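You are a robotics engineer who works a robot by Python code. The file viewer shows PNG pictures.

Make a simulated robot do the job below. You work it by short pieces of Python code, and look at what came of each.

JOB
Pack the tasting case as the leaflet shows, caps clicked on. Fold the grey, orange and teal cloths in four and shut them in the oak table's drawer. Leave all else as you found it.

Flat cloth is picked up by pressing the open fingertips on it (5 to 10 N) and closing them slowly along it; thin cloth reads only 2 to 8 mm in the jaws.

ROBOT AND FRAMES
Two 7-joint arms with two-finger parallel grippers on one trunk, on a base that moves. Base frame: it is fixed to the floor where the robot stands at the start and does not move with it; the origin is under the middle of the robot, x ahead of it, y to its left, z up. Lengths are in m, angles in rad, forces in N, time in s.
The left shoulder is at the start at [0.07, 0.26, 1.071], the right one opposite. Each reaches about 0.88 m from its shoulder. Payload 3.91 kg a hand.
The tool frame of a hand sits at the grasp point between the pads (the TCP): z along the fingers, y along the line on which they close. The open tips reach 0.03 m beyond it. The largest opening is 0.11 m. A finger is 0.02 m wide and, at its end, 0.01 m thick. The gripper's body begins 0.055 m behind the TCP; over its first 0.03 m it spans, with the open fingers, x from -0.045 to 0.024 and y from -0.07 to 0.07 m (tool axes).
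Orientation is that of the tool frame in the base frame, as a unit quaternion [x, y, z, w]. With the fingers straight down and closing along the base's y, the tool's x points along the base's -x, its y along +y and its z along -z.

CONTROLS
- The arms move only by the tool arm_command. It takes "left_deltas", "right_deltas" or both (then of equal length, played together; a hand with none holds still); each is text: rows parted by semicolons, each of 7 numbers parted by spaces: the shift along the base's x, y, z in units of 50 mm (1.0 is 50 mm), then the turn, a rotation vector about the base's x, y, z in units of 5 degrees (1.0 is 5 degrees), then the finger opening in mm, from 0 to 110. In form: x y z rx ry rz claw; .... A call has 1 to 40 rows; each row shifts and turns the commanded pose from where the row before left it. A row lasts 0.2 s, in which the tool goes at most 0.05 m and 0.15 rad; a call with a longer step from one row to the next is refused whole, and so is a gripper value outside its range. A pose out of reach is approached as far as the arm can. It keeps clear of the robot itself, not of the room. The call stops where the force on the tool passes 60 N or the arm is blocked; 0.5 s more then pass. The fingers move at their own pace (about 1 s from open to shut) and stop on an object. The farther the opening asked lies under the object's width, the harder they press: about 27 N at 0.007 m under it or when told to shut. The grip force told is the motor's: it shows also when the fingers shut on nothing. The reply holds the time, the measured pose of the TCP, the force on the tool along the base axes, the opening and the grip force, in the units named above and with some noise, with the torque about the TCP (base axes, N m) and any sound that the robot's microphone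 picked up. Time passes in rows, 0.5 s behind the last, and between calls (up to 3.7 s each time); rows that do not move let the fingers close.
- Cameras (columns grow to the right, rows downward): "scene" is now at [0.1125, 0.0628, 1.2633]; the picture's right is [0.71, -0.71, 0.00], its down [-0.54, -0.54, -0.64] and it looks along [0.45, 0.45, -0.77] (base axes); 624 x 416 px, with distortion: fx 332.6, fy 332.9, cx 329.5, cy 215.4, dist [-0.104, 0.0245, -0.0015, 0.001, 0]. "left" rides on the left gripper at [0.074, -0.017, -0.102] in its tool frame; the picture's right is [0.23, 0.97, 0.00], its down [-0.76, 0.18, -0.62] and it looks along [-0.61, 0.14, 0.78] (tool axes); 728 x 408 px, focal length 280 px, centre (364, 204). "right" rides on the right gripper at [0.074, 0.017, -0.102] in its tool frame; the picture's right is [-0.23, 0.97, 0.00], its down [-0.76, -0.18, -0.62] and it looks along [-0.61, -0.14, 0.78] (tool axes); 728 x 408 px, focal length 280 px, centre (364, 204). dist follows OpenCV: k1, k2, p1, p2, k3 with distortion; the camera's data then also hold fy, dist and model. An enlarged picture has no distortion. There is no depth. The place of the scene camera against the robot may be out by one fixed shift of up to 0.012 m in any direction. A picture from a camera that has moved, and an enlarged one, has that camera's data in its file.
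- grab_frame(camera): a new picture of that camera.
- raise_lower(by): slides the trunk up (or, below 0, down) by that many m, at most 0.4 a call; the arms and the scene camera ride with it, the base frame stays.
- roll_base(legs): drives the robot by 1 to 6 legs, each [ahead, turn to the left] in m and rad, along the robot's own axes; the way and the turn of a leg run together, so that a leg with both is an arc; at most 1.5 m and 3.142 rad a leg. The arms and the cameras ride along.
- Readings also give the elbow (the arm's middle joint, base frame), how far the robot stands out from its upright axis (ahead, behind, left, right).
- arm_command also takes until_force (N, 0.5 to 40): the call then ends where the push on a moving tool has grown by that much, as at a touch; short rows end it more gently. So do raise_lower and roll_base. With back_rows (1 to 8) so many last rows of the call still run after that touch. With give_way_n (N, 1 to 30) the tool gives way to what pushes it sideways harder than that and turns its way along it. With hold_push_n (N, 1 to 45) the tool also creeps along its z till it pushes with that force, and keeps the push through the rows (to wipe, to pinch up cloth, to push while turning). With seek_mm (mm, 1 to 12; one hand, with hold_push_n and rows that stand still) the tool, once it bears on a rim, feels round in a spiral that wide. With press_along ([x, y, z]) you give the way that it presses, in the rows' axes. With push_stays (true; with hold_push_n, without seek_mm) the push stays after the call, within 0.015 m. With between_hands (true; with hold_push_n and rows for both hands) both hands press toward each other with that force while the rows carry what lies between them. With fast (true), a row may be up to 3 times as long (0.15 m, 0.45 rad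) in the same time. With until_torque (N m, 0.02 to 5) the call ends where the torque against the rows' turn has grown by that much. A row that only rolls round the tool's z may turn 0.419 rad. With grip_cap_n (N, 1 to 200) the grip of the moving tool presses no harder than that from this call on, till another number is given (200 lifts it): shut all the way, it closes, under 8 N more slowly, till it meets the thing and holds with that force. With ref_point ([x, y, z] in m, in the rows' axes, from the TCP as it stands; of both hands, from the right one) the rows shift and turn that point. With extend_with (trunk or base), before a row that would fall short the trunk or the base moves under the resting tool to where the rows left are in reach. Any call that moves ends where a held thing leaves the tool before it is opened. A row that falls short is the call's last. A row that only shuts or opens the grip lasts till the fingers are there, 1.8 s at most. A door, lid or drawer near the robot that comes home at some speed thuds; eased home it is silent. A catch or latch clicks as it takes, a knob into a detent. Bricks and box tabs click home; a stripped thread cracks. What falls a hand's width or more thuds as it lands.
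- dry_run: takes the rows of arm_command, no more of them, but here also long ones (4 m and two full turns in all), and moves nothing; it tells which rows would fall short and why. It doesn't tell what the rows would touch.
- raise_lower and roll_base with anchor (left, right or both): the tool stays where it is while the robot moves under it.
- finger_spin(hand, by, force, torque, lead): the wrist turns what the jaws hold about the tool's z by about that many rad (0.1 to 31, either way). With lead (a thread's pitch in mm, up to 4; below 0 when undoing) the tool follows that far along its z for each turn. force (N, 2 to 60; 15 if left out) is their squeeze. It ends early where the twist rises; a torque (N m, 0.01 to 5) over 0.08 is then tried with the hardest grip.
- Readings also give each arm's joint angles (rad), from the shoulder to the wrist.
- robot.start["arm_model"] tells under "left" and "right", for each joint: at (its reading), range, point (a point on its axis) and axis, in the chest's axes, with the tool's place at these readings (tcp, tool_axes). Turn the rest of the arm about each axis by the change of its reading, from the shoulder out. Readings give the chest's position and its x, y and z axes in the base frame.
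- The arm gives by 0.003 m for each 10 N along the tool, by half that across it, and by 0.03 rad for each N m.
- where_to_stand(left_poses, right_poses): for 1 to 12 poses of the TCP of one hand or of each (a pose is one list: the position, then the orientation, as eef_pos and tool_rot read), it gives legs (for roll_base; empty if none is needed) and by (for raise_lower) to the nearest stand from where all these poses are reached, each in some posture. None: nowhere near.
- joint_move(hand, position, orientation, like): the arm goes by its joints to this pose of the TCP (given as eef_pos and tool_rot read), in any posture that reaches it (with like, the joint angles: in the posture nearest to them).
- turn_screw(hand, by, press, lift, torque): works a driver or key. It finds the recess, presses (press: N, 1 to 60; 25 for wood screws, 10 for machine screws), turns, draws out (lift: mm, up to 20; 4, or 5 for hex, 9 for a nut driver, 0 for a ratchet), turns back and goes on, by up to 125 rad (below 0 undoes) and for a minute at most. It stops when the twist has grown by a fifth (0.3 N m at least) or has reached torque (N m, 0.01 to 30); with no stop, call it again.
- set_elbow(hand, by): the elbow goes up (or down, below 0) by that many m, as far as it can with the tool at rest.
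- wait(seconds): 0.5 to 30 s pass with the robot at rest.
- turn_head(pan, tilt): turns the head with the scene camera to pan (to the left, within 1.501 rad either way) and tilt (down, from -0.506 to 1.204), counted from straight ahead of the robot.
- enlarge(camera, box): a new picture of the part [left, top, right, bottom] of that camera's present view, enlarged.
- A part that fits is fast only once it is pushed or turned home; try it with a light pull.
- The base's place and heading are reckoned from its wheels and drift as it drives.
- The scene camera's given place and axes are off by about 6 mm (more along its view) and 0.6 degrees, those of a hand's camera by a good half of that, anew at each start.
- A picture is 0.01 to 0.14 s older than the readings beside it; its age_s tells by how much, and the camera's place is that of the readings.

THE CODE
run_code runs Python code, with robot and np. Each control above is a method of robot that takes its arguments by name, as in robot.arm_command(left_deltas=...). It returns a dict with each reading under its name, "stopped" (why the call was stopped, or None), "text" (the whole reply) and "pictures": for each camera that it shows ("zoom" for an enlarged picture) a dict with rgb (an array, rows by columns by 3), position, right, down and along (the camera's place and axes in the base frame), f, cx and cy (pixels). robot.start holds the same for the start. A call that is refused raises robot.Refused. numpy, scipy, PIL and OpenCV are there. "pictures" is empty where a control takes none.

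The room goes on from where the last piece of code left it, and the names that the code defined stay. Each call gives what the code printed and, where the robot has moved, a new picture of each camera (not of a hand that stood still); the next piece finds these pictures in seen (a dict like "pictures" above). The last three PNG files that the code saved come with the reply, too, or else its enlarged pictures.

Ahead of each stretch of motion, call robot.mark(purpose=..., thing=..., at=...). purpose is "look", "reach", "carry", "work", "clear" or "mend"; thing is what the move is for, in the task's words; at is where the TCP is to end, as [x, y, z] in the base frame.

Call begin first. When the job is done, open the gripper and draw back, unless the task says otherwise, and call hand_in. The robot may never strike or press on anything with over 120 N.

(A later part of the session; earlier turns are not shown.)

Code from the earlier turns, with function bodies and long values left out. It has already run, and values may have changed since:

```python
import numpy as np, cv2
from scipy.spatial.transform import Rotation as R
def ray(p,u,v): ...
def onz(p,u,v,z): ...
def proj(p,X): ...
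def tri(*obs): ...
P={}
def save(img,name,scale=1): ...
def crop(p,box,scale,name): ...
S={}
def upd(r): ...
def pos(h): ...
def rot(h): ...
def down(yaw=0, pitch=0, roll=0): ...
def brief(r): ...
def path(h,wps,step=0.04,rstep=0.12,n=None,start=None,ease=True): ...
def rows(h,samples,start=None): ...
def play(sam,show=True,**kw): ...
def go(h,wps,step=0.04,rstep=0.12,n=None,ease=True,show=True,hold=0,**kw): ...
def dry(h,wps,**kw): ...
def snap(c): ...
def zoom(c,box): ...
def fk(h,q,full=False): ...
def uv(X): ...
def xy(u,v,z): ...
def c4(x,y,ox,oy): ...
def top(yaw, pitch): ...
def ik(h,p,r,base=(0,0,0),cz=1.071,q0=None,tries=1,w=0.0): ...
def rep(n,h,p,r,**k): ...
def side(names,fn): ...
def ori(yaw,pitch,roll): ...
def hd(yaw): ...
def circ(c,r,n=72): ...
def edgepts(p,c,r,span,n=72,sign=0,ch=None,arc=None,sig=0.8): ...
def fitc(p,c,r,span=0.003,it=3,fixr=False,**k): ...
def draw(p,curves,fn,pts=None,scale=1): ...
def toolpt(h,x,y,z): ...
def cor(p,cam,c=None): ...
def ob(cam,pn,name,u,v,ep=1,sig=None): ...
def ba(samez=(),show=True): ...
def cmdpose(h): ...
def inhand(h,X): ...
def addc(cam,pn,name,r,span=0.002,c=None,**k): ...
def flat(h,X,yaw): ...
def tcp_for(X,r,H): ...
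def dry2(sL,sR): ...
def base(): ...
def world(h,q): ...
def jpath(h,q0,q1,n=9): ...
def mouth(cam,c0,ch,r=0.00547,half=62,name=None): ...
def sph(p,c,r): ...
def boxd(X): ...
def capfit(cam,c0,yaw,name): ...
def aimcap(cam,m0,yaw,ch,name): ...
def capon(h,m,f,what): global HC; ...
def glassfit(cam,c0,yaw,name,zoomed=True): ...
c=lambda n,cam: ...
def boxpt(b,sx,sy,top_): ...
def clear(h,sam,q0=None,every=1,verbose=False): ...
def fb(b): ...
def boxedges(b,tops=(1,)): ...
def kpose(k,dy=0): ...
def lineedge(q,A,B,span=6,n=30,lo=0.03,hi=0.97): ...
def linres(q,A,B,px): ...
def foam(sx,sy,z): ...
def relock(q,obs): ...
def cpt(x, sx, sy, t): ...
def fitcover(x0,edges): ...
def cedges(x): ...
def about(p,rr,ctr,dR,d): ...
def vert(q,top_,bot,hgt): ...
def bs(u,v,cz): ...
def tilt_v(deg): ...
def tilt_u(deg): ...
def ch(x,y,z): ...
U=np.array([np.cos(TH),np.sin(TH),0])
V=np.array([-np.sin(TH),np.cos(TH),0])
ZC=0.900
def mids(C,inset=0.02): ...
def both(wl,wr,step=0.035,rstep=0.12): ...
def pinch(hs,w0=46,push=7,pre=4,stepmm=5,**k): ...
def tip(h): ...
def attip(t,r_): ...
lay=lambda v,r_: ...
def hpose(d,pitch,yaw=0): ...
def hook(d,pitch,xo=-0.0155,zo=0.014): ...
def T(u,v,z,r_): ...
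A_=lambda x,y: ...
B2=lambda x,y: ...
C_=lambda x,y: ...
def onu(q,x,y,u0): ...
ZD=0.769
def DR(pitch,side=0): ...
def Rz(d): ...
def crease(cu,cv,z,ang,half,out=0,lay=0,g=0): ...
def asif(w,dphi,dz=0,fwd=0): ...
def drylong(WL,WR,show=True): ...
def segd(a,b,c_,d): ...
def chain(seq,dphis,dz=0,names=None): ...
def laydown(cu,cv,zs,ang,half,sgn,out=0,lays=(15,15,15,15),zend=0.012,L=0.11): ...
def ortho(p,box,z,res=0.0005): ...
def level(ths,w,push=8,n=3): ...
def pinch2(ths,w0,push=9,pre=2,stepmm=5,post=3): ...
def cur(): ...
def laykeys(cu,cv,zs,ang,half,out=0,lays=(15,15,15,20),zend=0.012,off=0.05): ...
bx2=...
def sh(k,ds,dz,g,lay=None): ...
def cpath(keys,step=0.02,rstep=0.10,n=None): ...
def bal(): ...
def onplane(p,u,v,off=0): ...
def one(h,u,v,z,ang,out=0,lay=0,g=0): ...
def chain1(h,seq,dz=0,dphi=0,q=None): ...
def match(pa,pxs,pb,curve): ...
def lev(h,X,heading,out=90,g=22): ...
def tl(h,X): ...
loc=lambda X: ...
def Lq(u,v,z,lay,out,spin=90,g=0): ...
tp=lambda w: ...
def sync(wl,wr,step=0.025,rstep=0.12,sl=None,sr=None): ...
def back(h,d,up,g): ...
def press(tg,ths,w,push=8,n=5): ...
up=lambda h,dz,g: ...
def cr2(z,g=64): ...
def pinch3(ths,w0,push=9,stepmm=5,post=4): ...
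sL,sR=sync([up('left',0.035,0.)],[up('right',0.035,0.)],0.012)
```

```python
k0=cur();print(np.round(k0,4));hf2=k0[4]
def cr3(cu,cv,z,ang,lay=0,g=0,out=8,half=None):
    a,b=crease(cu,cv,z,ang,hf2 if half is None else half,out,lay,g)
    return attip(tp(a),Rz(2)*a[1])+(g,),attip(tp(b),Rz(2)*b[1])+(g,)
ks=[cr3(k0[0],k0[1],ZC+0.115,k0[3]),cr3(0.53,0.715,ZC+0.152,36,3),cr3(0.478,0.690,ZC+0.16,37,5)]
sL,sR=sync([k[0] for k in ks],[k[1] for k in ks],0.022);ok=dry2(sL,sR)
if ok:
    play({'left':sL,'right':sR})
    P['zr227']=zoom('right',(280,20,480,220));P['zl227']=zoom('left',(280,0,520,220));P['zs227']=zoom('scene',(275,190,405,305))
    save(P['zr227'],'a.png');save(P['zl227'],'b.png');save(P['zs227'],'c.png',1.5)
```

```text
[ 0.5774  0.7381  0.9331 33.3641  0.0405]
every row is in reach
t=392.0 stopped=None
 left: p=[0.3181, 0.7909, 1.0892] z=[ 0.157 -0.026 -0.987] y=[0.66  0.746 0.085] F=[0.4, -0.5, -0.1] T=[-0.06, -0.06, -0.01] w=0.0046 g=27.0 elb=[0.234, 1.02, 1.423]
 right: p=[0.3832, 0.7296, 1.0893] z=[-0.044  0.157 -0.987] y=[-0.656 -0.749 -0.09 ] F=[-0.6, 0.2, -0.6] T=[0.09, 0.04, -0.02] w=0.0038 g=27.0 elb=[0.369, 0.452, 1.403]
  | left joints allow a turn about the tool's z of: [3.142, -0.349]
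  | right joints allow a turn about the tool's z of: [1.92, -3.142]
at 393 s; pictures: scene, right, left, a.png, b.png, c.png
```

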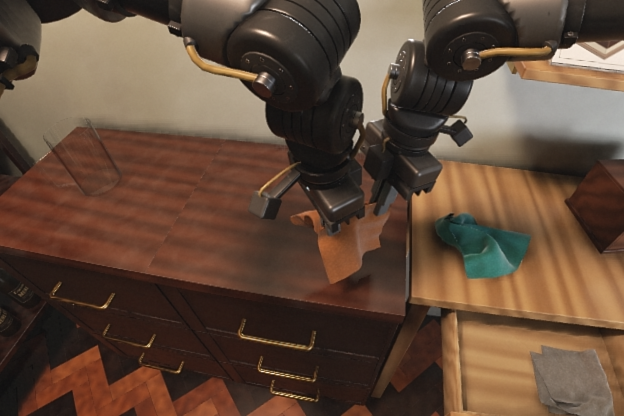

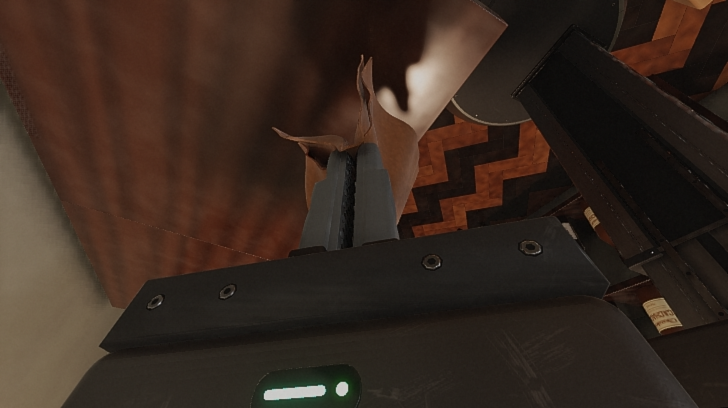

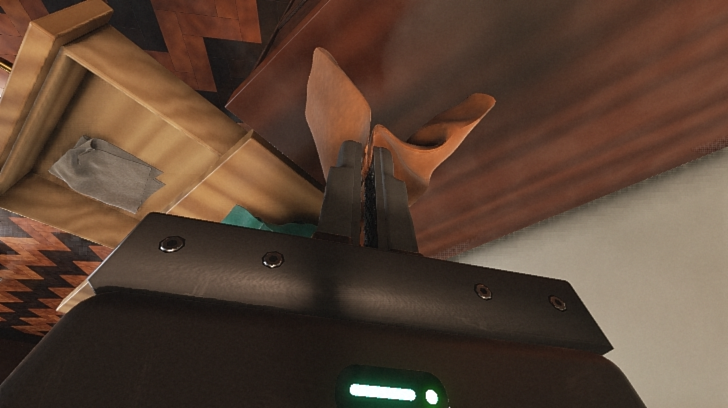

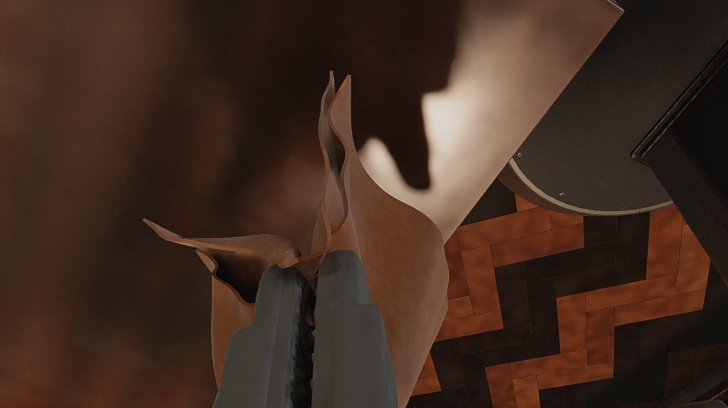

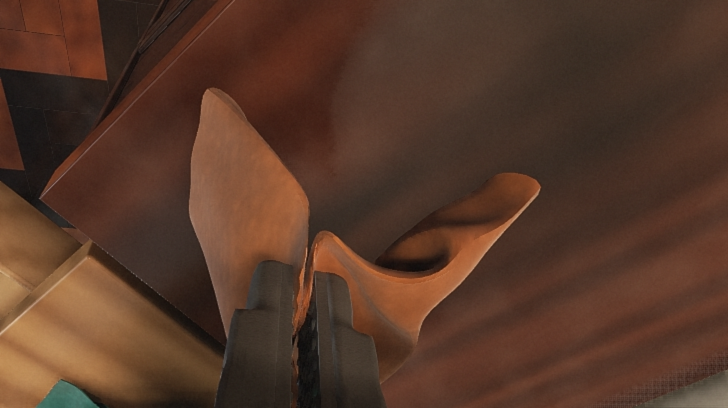

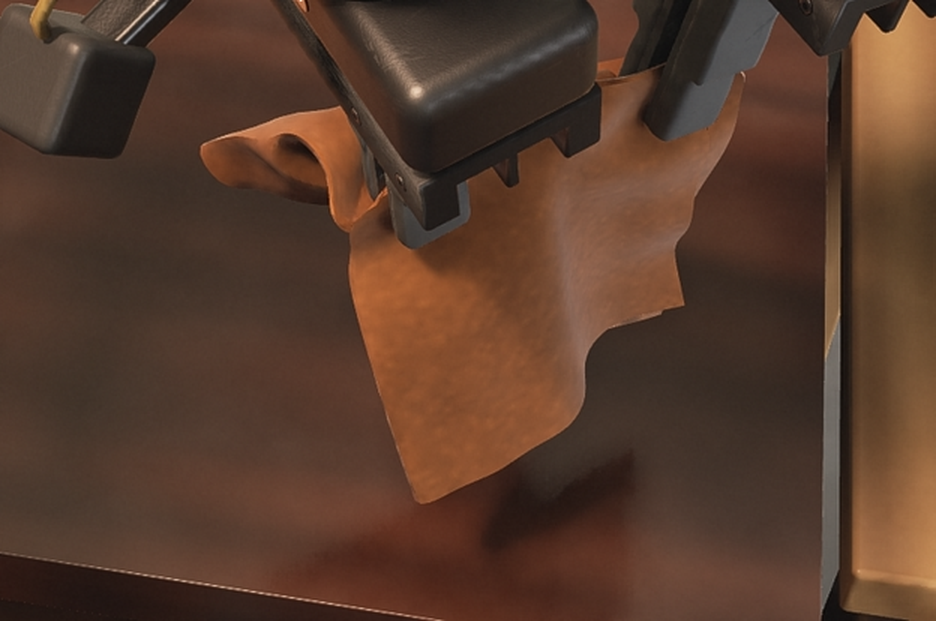

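```python
robot.mark(purpose='carry',thing='orange cloth',at=xy(0.325,0.35,ZD+0.056).tolist())
r=robot.roll_base(legs=[[0,-0.663]]);upd(r);brief(r);print(S['robot x, y, heading'],np.round(cur(),3))
P['s228']=snap('scene');P['l228']=snap('left');P['r228']=snap('right')
bd=(0.18,0.54,0.10,0.62)
save(np.vstack([np.hstack([ortho(c('s228','scene'),bd,z,0.0008),ortho(c('r228','right'),bd,z,0.0008)]) for z in(0.849,)]),'o.png')
```

```text
t=395.7 stopped=None
 left: p=[0.3134, 0.5013, 1.0894] z=[ 0.106 -0.118 -0.987] y=[0.981 0.176 0.085] F=[0.1, -1.6, 0.3] T=[-0.03, -0.02, 0.04] w=0.0043 g=27.2 elb=[0.39, 0.733, 1.423]
 right: p=[0.3265, 0.4124, 1.0893] z=[ 0.063  0.155 -0.986] y=[-0.979 -0.184 -0.091] F=[-0.5, 1.8, -1.0] T=[0.02, -0.04, 0.04] w=0.0038 g=27.0 elb=[0.142, 0.202, 1.402]
[-0.1015, 0.6502, -0.454] [ 0.396  0.395  1.06  -1.584  0.041]
at 396 s; pictures: scene, right, left, o.png
```

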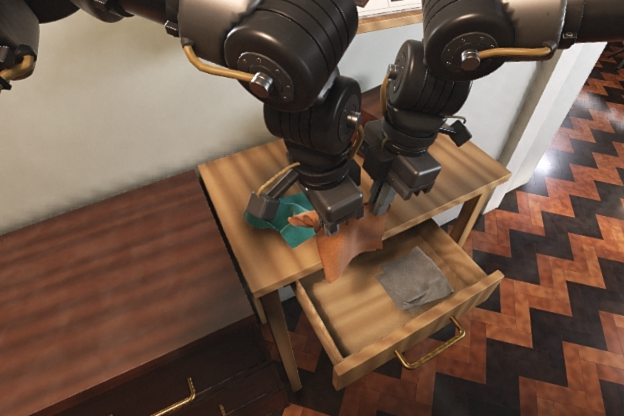

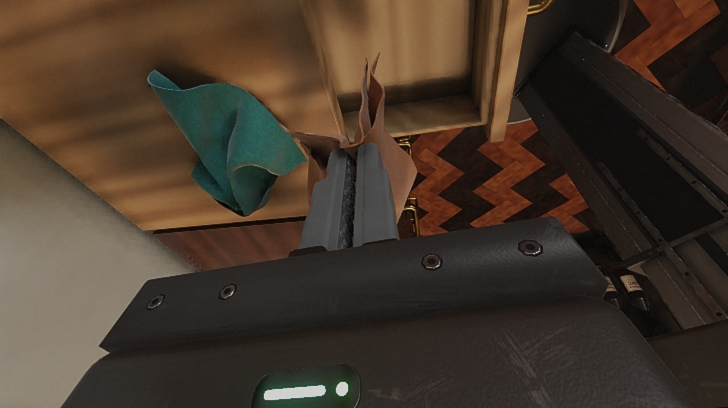

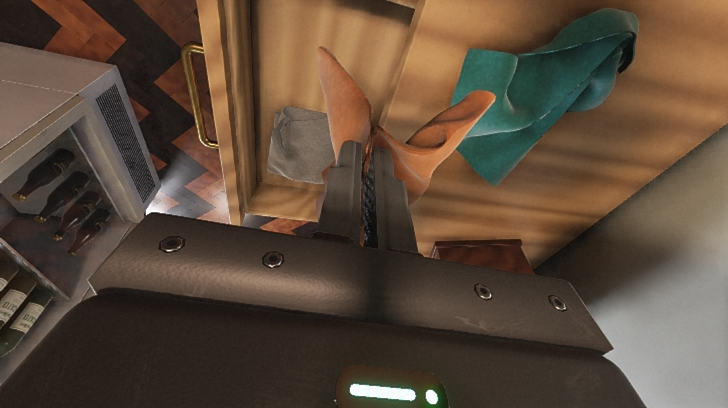

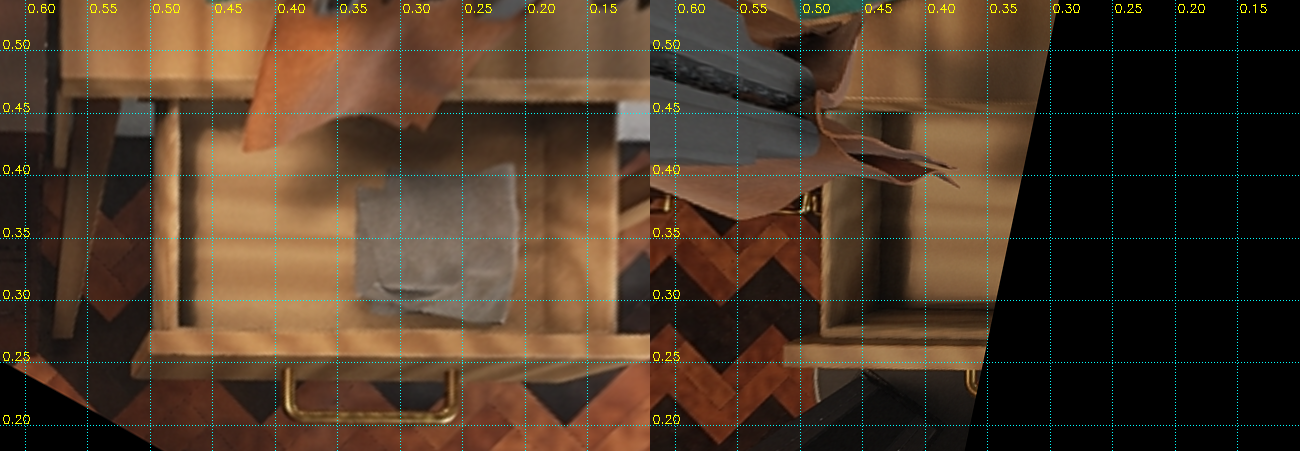

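```python
rc=c('r228','right');lc=c('l228','left');sc=c('s228','scene')
ims=[]
for z in(0.896,0.866,0.769): ims.append(np.hstack([ortho(rc,(0.22,0.50,0.26,0.56),z,0.0007),ortho(lc,(0.22,0.50,0.12,0.50),z,0.0007)]))
save(np.vstack(ims),'o.png')
P['zrT']=zoom('right',(130,50,330,230));P['zlT']=zoom('left',(440,0,660,195));P['zsT']=zoom('scene',(235,180,335,260))
save(P['zrT'],'a.png',1.5);save(P['zlT'],'b.png',1.5)
zs=c('zs227','scene');zl=c('zl227','left');zr=c('zr227','right')
CC=xy(0.478,0.690,ZC+0.16);ee=Rz(37).apply(U);dd=Rz(37).apply(V)
lo=lambda X:np.array([(X-CC)@ee,(X-CC)@dd,(X-CC)[2]]).round(3)
for n,a,b in(('far crease end',(zs,203/1.5,150/1.5),(zl,540,185)),('near crease end',(zs,420/1.5,503/1.5),(zl,210,89)),('near corner',(zs,683/1.5,305/1.5),(zr,350,75))):
    X,e=tri(a,b);print(n,lo(X),e)
X,e=tri((zr,144,219),(c('r228','right') if False else zr,144,219.5)) if False else (None,None)
o,d=ray(zr,144,219)
for t in(0.17,0.19,0.21,0.23): print('far corner?',lo(o+t*d))
```

```text
far crease end [ 0.069  0.078 -0.028] [0.0012, 0.0012]
near crease end [-0.033  0.056 -0.103] [0.0012, 0.0012]
near corner [-0.009 -0.056 -0.102] [0.0003, 0.0003]
far corner? [ 0.044 -0.059 -0.016]
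far corner? [ 0.053 -0.05  -0.032]
far corner? [ 0.062 -0.042 -0.048]
far corner? [ 0.071 -0.033 -0.063]
at 396 s; pictures: o.png, a.png, b.png
```

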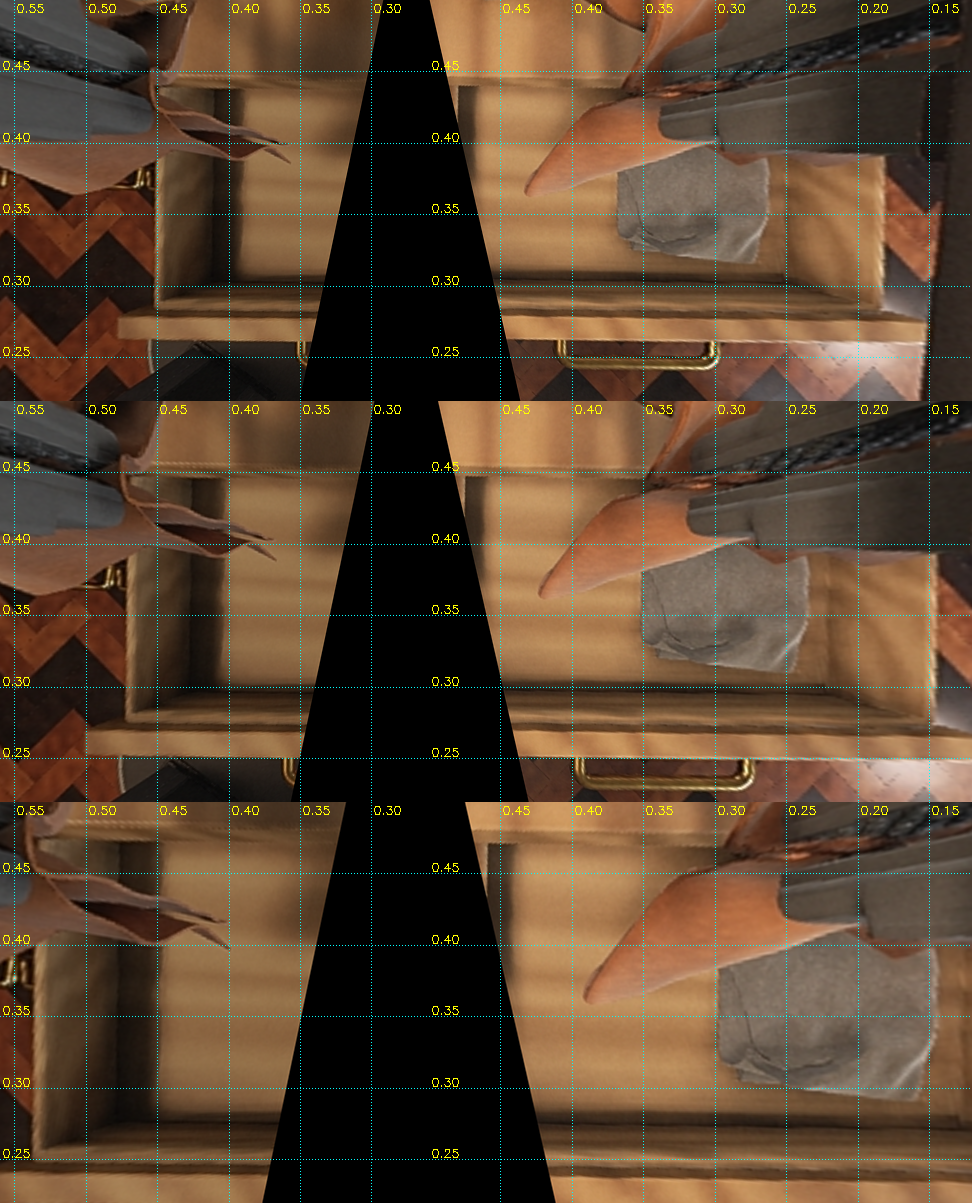

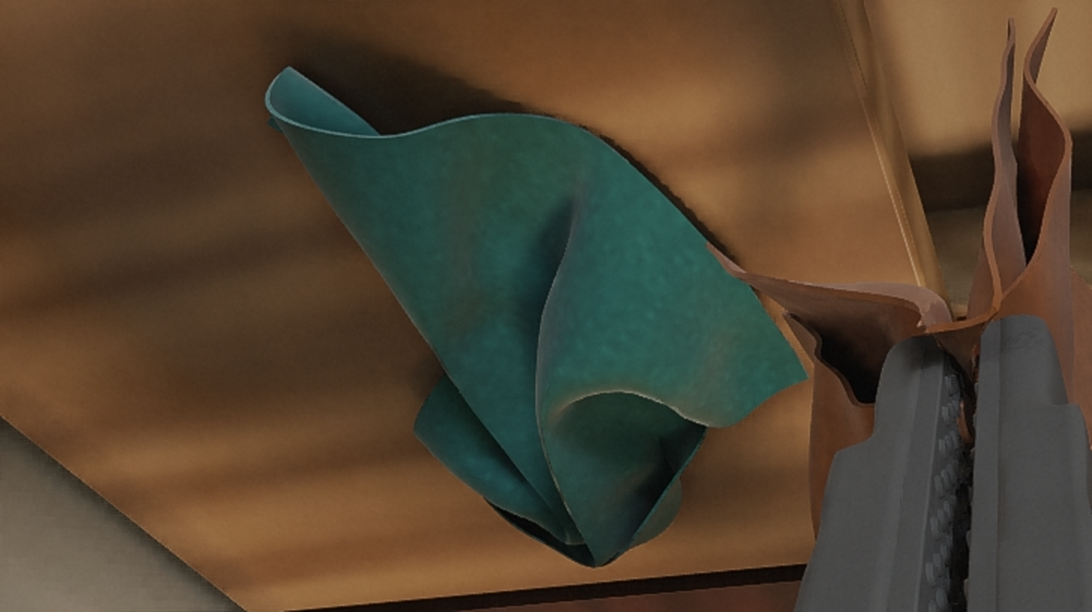

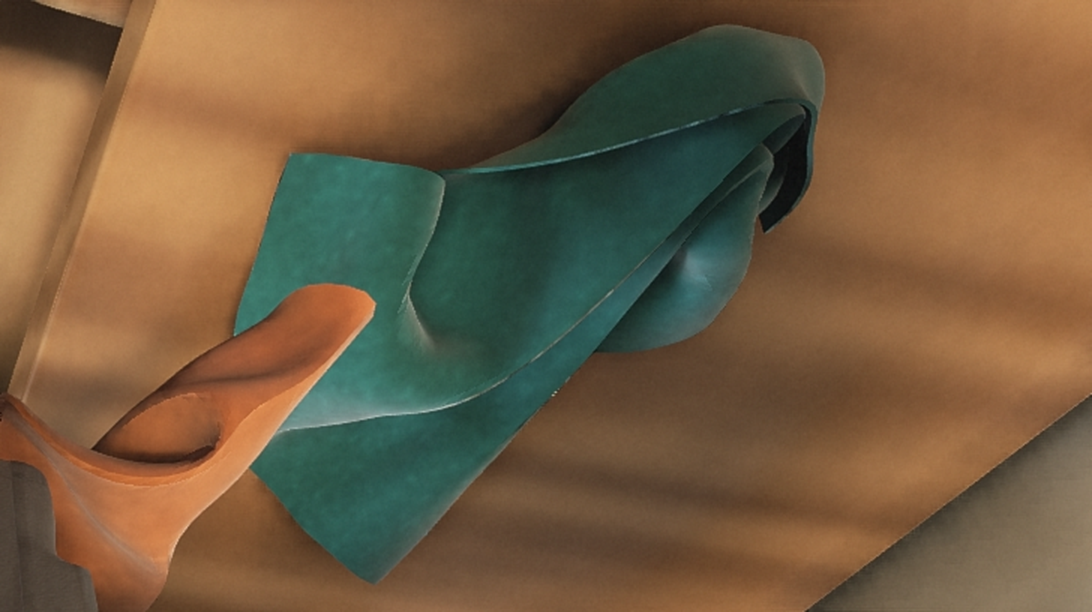

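```python
vc=0.383
ks=[cr3(0.36,vc,0.99,0,2),cr3(0.352,vc,0.925,0,0),cr3(0.36,vc,0.890,0,0),cr3(0.39,vc,0.886,0,12),cr3(0.416,vc,0.886,0,27)]
ks2=[cr3(0.408,vc,0.872,0,27),cr3(0.385,vc,0.848,0,22),cr3(0.355,vc,0.818,0,12),cr3(0.328,vc,0.797,0,2)]
sL,sR=sync([k[0] for k in ks],[k[1] for k in ks],0.025,0.09)
s2L,s2R=sync([k[0] for k in ks2],[k[1] for k in ks2],0.015,0.07,sl=sL[-1],sr=sR[-1])
print(len(sL),len(s2L));ok=dry2(sL+s2L,sR+s2R);chain(ks+ks2,[0]*9)
FURN={'table':((0.44,-0.07,0.871),(0.85,0.575,0.896)),'panel':((0.249,0.10,0.74),(0.268,0.503,0.866)),'fwall':((0.268,0.12,0.76),(0.278,0.485,0.849)),'lwall':((0.268,0.475,0.76),(0.6,0.485,0.849)),'rwall':((0.268,0.12,0.76),(0.6,0.131,0.849)),'cab':((0.407,0.583,0),(0.85,1.6,0.9))}
def handpts(h,w):
    g=w[2]/1000;o=[]
    for x in(-0.045,-0.01,0.024):
        for y in np.linspace(-0.07,0.07,15):
            for z in(-0.055,-0.085): o.append((x,y,z))
    for x in(-0.01,0.01):
        for sy in(-1,1):
            for z,t in((0.03,0.01),(0.01,0.012),(-0.02,0.018),(-0.05,0.02)): o.append((x,sy*(g/2+t),z))
    cy=0.019 if h=='right' else -0.019
    for dx in(-0.02,0.02):
        for dy in(-0.02,0.02):
            for dz in(-0.02,0.02): o.append((0.082+dx,cy+dy,-0.113+dz))
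    return w[0]+w[1].apply(np.array(o))
def furn(h,sam):
    best={}
    for i,w in enumerate(sam):
        X=handpts(h,w);x=np.c_[X@U,X@V,X[:,2]]
        for n,(a,b) in FURN.items():
            d=np.linalg.norm(np.maximum(0,np.maximum(np.array(a)-x,x-np.array(b))),axis=1).min()
            if d<best.get(n,(9,))[0]: best[n]=(round(float(d),3),i)
    print(h,best)
furn('left',sL+s2L);furn('right',sR+s2R)
```

```text
15 11
every row is in reach
0 L err 0.00 m 0.34 [ 1.92  0.05 -1.88  2.07 -1.12  0.03  2.66] | R err 0.00 m 0.42 [ 1.9   0.22 -1.95  1.87 -1.05  0.27  1.01] | arms 0.127
1 L err 0.00 m 0.39 [ 1.78  0.03 -1.96  2.03 -1.07 -0.1   2.61] | R err 0.00 m 0.45 [ 1.78  0.19 -2.01  1.83 -1.02  0.18  0.97] | arms 0.127
2 L err 0.00 m 0.42 [ 1.7   0.04 -2.01  1.97 -1.05 -0.16  2.55] | R err 0.00 m 0.47 [ 1.71  0.16 -2.05  1.76 -0.99  0.14  0.93] | arms 0.127
3 L err 0.00 m 0.31 [ 1.73 -0.06 -2.07  1.97 -1.15 -0.26  2.64] | R err 0.00 m 0.54 [ 1.67  0.22 -2.03  1.82 -0.89 -0.08  0.89] | arms 0.127
4 L err 0.00 m 0.16 [ 1.75 -0.23 -2.18  1.94 -1.3  -0.35  2.81] | R err 0.00 m 0.56 [ 1.6   0.32 -2.01  1.91 -0.72 -0.37  0.76] | arms 0.127
5 L err 0.00 m 0.14 [ 1.72 -0.26 -2.2   1.93 -1.3  -0.37  2.83] | R err 0.00 m 0.56 [ 1.56  0.33 -2.01  1.91 -0.72 -0.4   0.74] | arms 0.127
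6 L err 0.00 m 0.16 [ 1.66 -0.24 -2.19  1.91 -1.25 -0.38  2.79] | R err 0.00 m 0.55 [ 1.53  0.32 -2.02  1.9  -0.77 -0.37  0.76] | arms 0.127
7 L err 0.00 m 0.24 [ 1.57 -0.16 -2.15  1.88 -1.13 -0.38  2.67] | R err 0.00 m 0.53 [ 1.5   0.28 -2.04  1.84 -0.87 -0.25  0.81] | arms 0.127
8 L err 0.00 m 0.33 [ 1.5  -0.07 -2.11  1.85 -1.02 -0.35  2.53] | R err 0.00 m 0.51 [ 1.48  0.22 -2.06  1.75 -0.96 -0.1   0.83] | arms 0.127
left {'table': (0.015, 14), 'panel': (0.009, 25), 'fwall': (0.027, 25), 'lwall': (0.032, 25), 'rwall': (0.26, 22), 'cab': (0.09, 20)}
right {'table': (0.014, 14), 'panel': (0.009, 25), 'fwall': (0.027, 25), 'lwall': (0.106, 25), 'rwall': (0.107, 25), 'cab': (0.206, 23)}
at 396 s; pictures: scene
```

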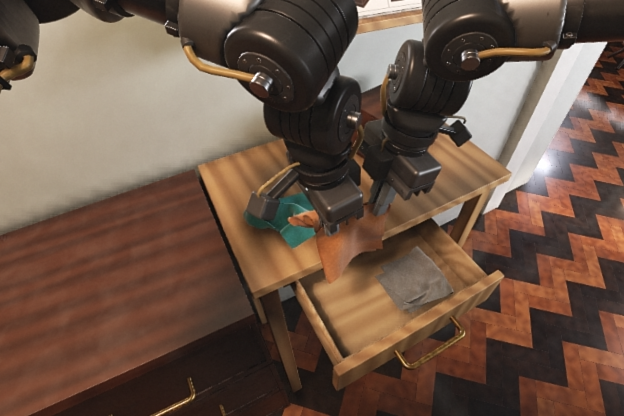

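```python
play({'left':sL,'right':sR})
P['zr229']=zoom('right',(230,0,510,240));P['zl229']=zoom('left',(240,0,540,240))
save(P['zr229'],'a.png',1.3);save(P['zl229'],'b.png',1.3)
```

```text
t=399.6 stopped=None
 left: p=[0.322, 0.4892, 0.9127] z=[ 0.473 -0.044 -0.88 ] y=[0.871 0.178 0.459] F=[-0.5, -1.0, -0.1] T=[-0.01, -0.05, 0.02] w=0.0043 g=27.4 elb=[0.349, 0.597, 1.296]
 right: p=[0.338, 0.4017, 0.9126] z=[ 0.406  0.232 -0.884] y=[-0.874 -0.183 -0.45 ] F=[-0.7, 0.9, -0.3] T=[-0.04, -0.06, -0.03] w=0.0038 g=26.7 elb=[0.141, 0.146, 1.251]
  | left joints allow a turn about the tool's z of: [3.316, -0.175]
  | right joints allow a turn about the tool's z of: [2.269, -3.142]
at 400 s; pictures: scene, right, left, a.png, b.png
```

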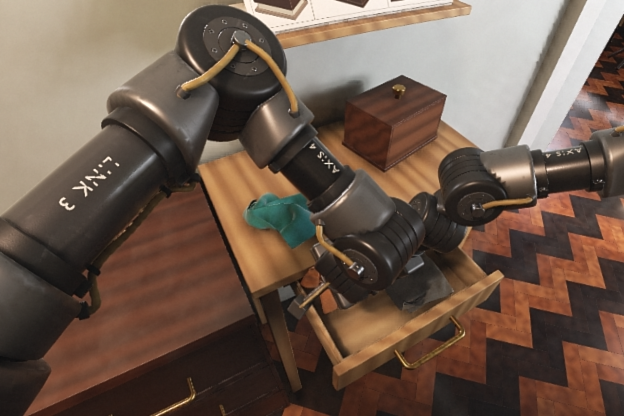

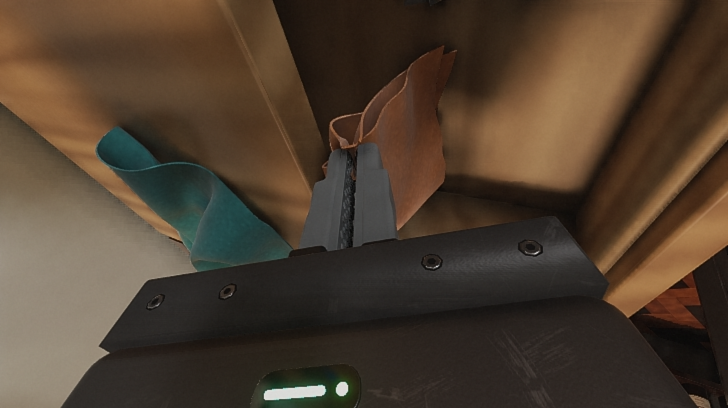

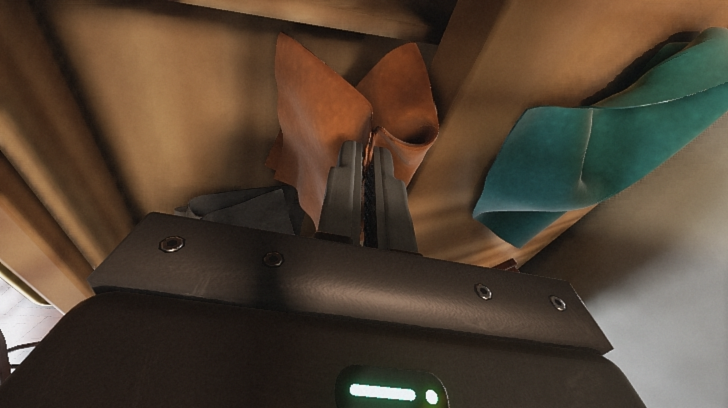

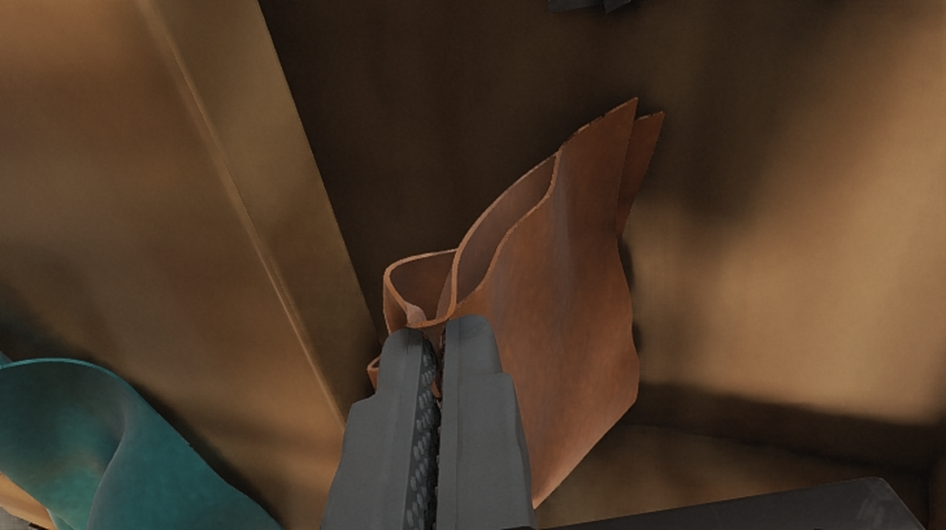

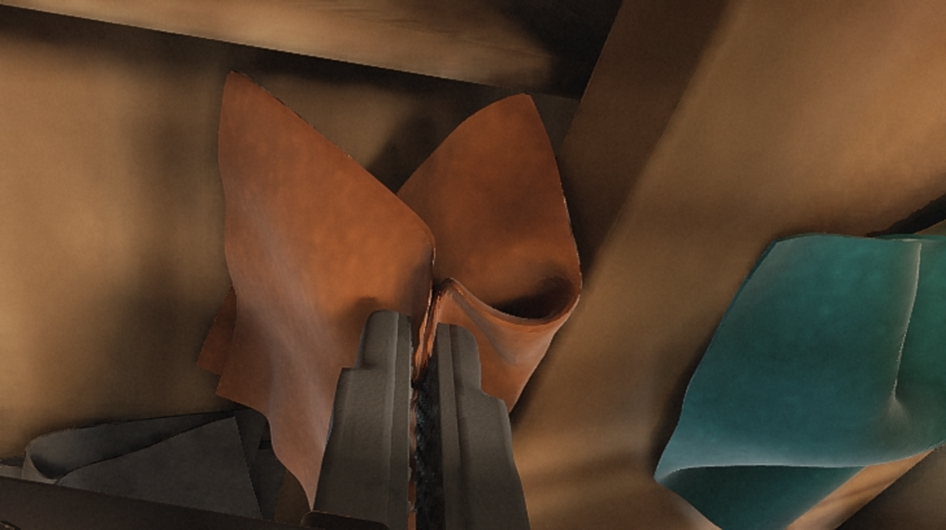

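```python
zr=c('zr229','right');zl=c('zl229','left')
for n,a,b in(('c1',(637,98),(217,393)),('c2',(664,112),(200,365)),('c1b',(637,98),(200,365)),('c2b',(664,112),(217,393)),('crease end',(638,395),(232,70)),('crease end b',(632,300),(232,70))):
    X,e=tri((zr,a[0]/1.3,a[1]/1.3),(zl,b[0]/1.3,b[1]/1.3));print(n,uv(X).round(3),e)
print(uv(onz(zl,528/1.3,94/1.3,0.82)),uv(onz(zl,528/1.3,94/1.3,0.80)))
```

```text
c1 [0.394 0.323 0.786] [0.0007, 0.0007]
c2 [0.388 0.331 0.777] [0.0011, 0.0011]
c1b [0.393 0.327 0.774] [0.003, 0.003]
c2b [0.389 0.326 0.789] [0.0045, 0.0045]
crease end [0.394 0.447 0.783] [0.0019, 0.0019]
crease end b [0.408 0.432 0.735] [0.0005, 0.0005]
[0.4743 0.4629 0.82  ] [0.49   0.4572 0.8   ]
at 400 s; pictures: none, as the robot has not moved
```

```python
ks2=[cr3(0.410,vc,0.874,0,29),cr3(0.385,vc,0.868,0,28),cr3(0.362,vc,0.852,0,22)]
s2L,s2R=sync([k[0] for k in ks2],[k[1] for k in ks2],0.012,0.07)
ok=dry2(s2L,s2R);furn('left',s2L)
if ok:
    play({'left':s2L,'right':s2R})
    P['zr230']=zoom('right',(230,0,510,240));P['zl230']=zoom('left',(240,0,540,240))
    save(P['zr230'],'a.png',1.3);save(P['zl230'],'b.png',1.3)
```

```text
every row is in reach
left {'table': (0.018, 0), 'panel': (0.035, 7), 'fwall': (0.052, 7), 'lwall': (0.042, 7), 'rwall': (0.264, 7), 'cab': (0.097, 1)}
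t=402.4 stopped=None
 left: p=[0.2727, 0.4813, 0.8797] z=[ 0.391 -0.063 -0.918] y=[0.907 0.195 0.373] F=[0.2, -1.2, 0.1] T=[-0.02, 0.02, 0.0] w=0.0043 g=27.1 elb=[0.338, 0.582, 1.262]
 right: p=[0.2879, 0.3935, 0.8795] z=[ 0.339  0.208 -0.917] y=[-0.906 -0.188 -0.378] F=[-0.6, 1.1, -0.3] T=[0.01, -0.07, 0.0] w=0.0038 g=27.2 elb=[0.134, 0.138, 1.235]
  | left joints allow a turn about the tool's z of: [3.142, -0.175]
  | right joints allow a turn about the tool's z of: [2.269, -3.142]
at 404 s; pictures: scene, right, left, a.png, b.png
```

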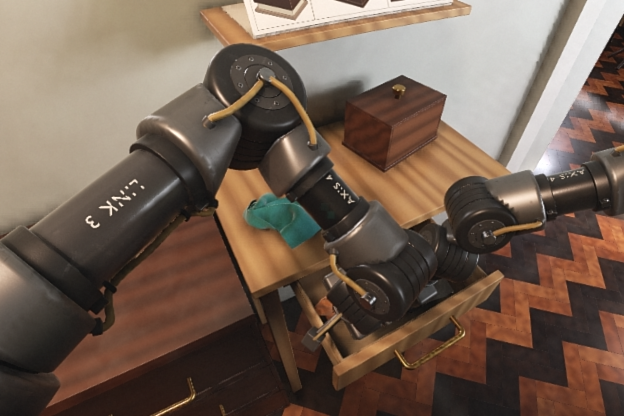

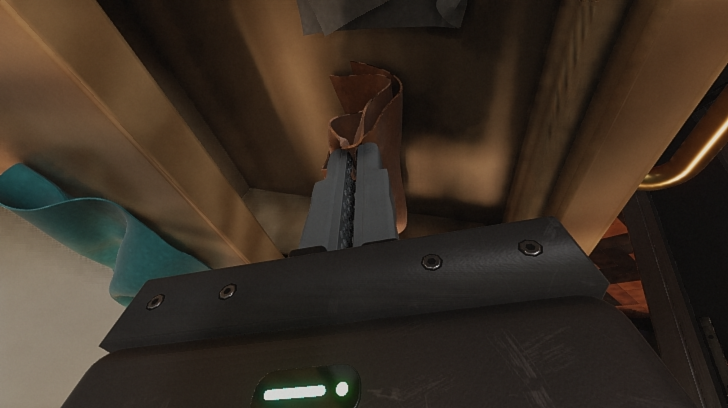

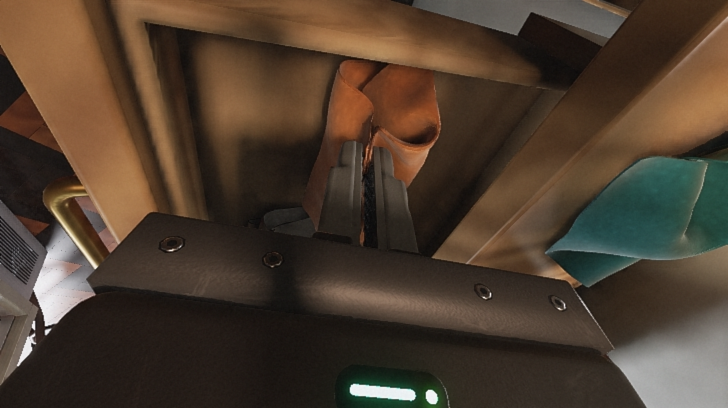

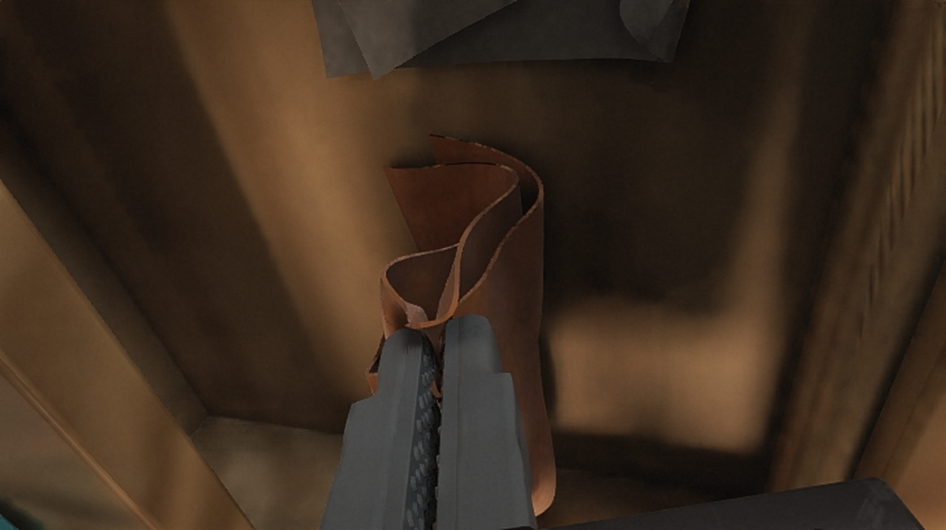

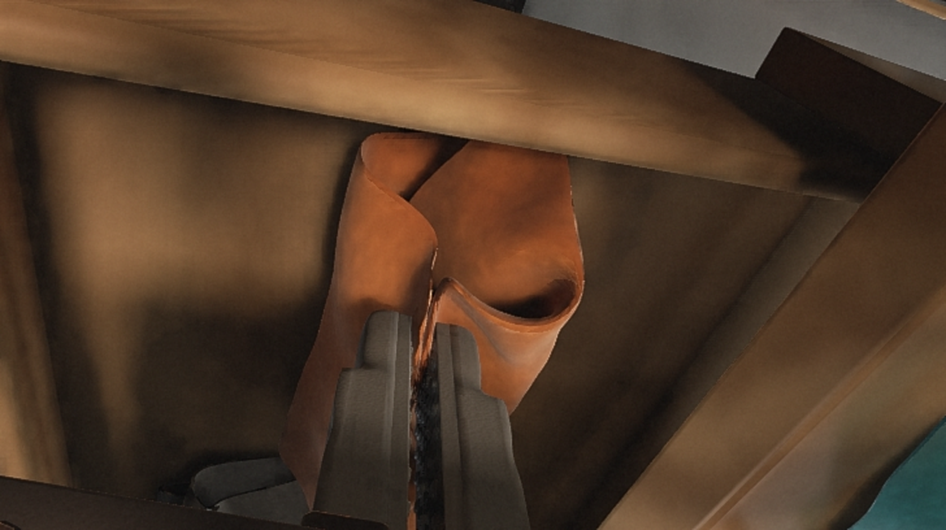

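```python
ks2=[cr3(0.338,vc,0.828,0,12),cr3(0.320,vc,0.806,0,5),cr3(0.308,vc,0.796,0,0)]
s2L,s2R=sync([k[0] for k in ks2],[k[1] for k in ks2],0.012,0.07)
ok=dry2(s2L,s2R);furn('left',s2L);furn('right',s2R)
if ok:
    play({'left':s2L,'right':s2R})
    P['zr231']=zoom('right',(170,30,450,270));P['zl231']=zoom('left',(280,20,580,260))
    save(P['zr231'],'a.png',1.3);save(P['zl231'],'b.png',1.3)
```

```text
every row is in reach
left {'table': (0.056, 3), 'panel': (0.011, 7), 'fwall': (0.011, 7), 'lwall': (0.031, 7), 'rwall': (0.261, 5), 'cab': (0.108, 3)}
right {'table': (0.054, 3), 'panel': (0.011, 7), 'fwall': (0.012, 7), 'lwall': (0.104, 7), 'rwall': (0.107, 7), 'cab': (0.208, 7)}
t=405.8 stopped=None
 left: p=[0.229, 0.4738, 0.8252] z=[ 0.029 -0.129 -0.991] y=[0.98  0.2   0.002] F=[0.3, -1.0, 0.3] T=[0.0, -0.03, -0.01] w=0.0043 g=27.1 elb=[0.384, 0.643, 1.192]
 right: p=[0.2451, 0.3862, 0.8253] z=[-0.028  0.139 -0.99 ] y=[-0.979 -0.203 -0.   ] F=[-0.6, 0.8, -0.3] T=[0.05, -0.12, -0.01] w=0.0038 g=27.3 elb=[0.161, 0.175, 1.215]
  | left joints allow a turn about the tool's z of: [3.142, -0.524]
  | right joints allow a turn about the tool's z of: [2.269, -3.142]
at 406 s; pictures: scene, right, left, a.png, b.png
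```

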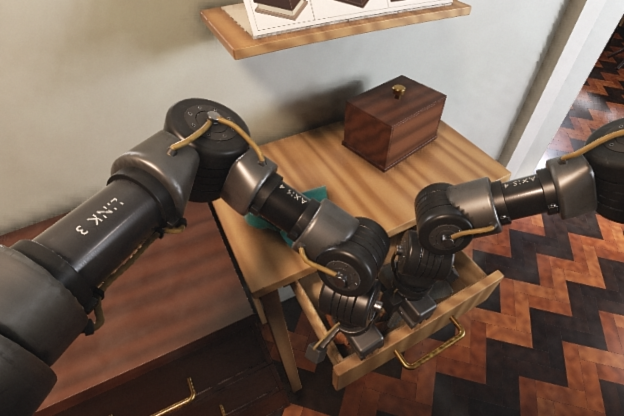

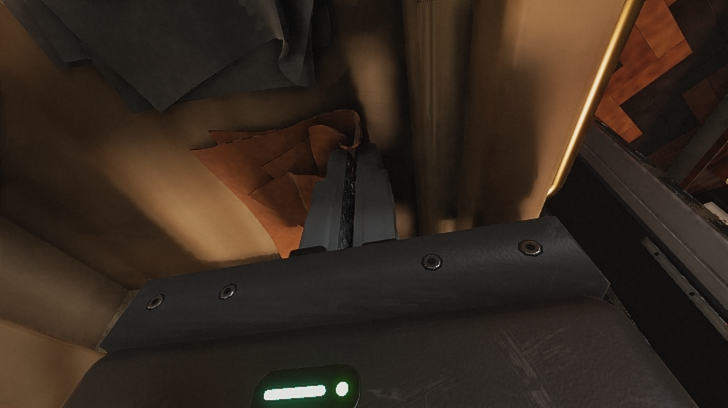

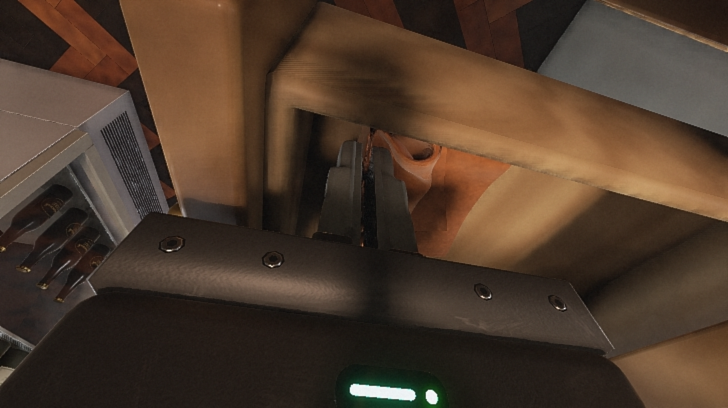

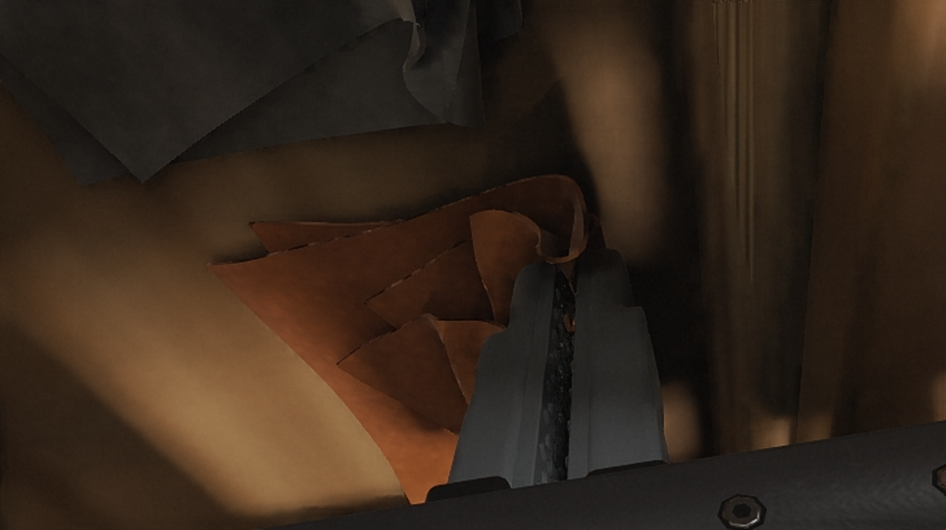

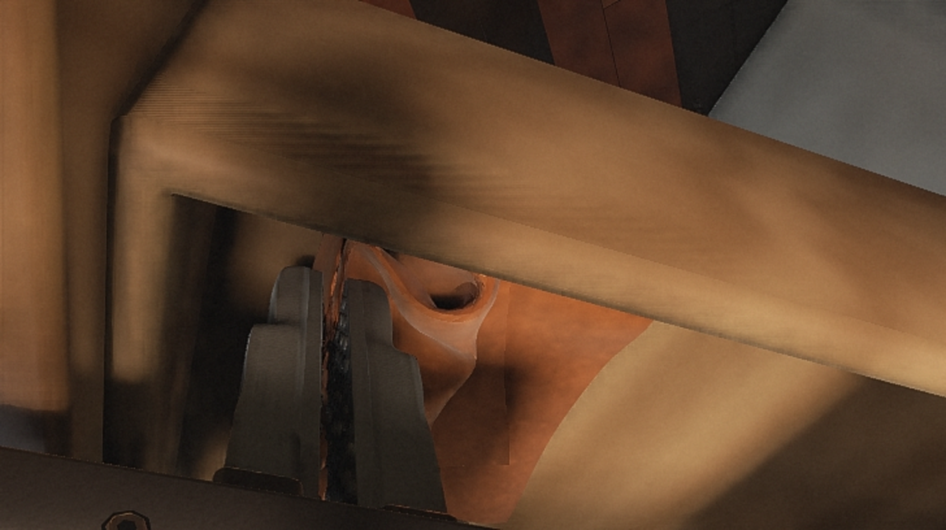

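```python
o=cr3(0.311,vc,0.797,0,0,19)
ks=[cr3(0.311,vc,0.835,0,0,19),cr3(0.335,vc,0.875,0,0,40)]
sL,sR=sync([k[0] for k in ks],[k[1] for k in ks],0.015,0.07,sl=o[0],sr=o[1])
sL=[o[0]]*3+sL;sR=[o[1]]*3+sR
ok=dry2(sL,sR);furn('left',sL);furn('right',sR)
if ok:
    robot.mark(purpose='clear',thing='orange cloth',at=sR[-1][0].tolist())
    play({'left':sL,'right':sR})
    P['zr232']=zoom('right',(200,0,520,240));P['zl232']=zoom('left',(220,20,540,260))
    gam=lambda p:np.clip((p['rgb']/255.)**0.65*255*1.15,0,255).astype(np.uint8)
    save(gam(P['zr232']),'a.png',1.3);save(gam(P['zl232']),'b.png',1.3)
```

```text
every row is in reach
left {'table': (0.058, 0), 'panel': (0.012, 2), 'fwall': (0.005, 2), 'lwall': (0.032, 2), 'rwall': (0.261, 0), 'cab': (0.107, 0)}
right {'table': (0.058, 4), 'panel': (0.012, 2), 'fwall': (0.005, 0), 'lwall': (0.105, 2), 'rwall': (0.108, 2), 'cab': (0.207, 0)}
t=408.7 stopped=None
 left: p=[0.2571, 0.4801, 0.9053] z=[ 0.026 -0.142 -0.99 ] y=[ 0.979  0.202 -0.003] F=[-0.2, 0.0, -0.1] T=[0.0, -0.04, -0.01] w=0.0413 g=0.1 elb=[0.4049, 0.668, 1.259]
 right: p=[0.272, 0.3906, 0.9056] z=[-0.026  0.132 -0.991] y=[-0.979 -0.203 -0.001] F=[-0.5, -0.1, -0.6] T=[0.03, -0.07, -0.02] w=0.0408 g=0.1 elb=[0.165, 0.181, 1.28]
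  | left joints allow a turn about the tool's z of: [3.142, -0.349]
  | right joints allow a turn about the tool's z of: [2.094, -4.014]
at 409 s; pictures: scene, right, left, a.png, b.png
```

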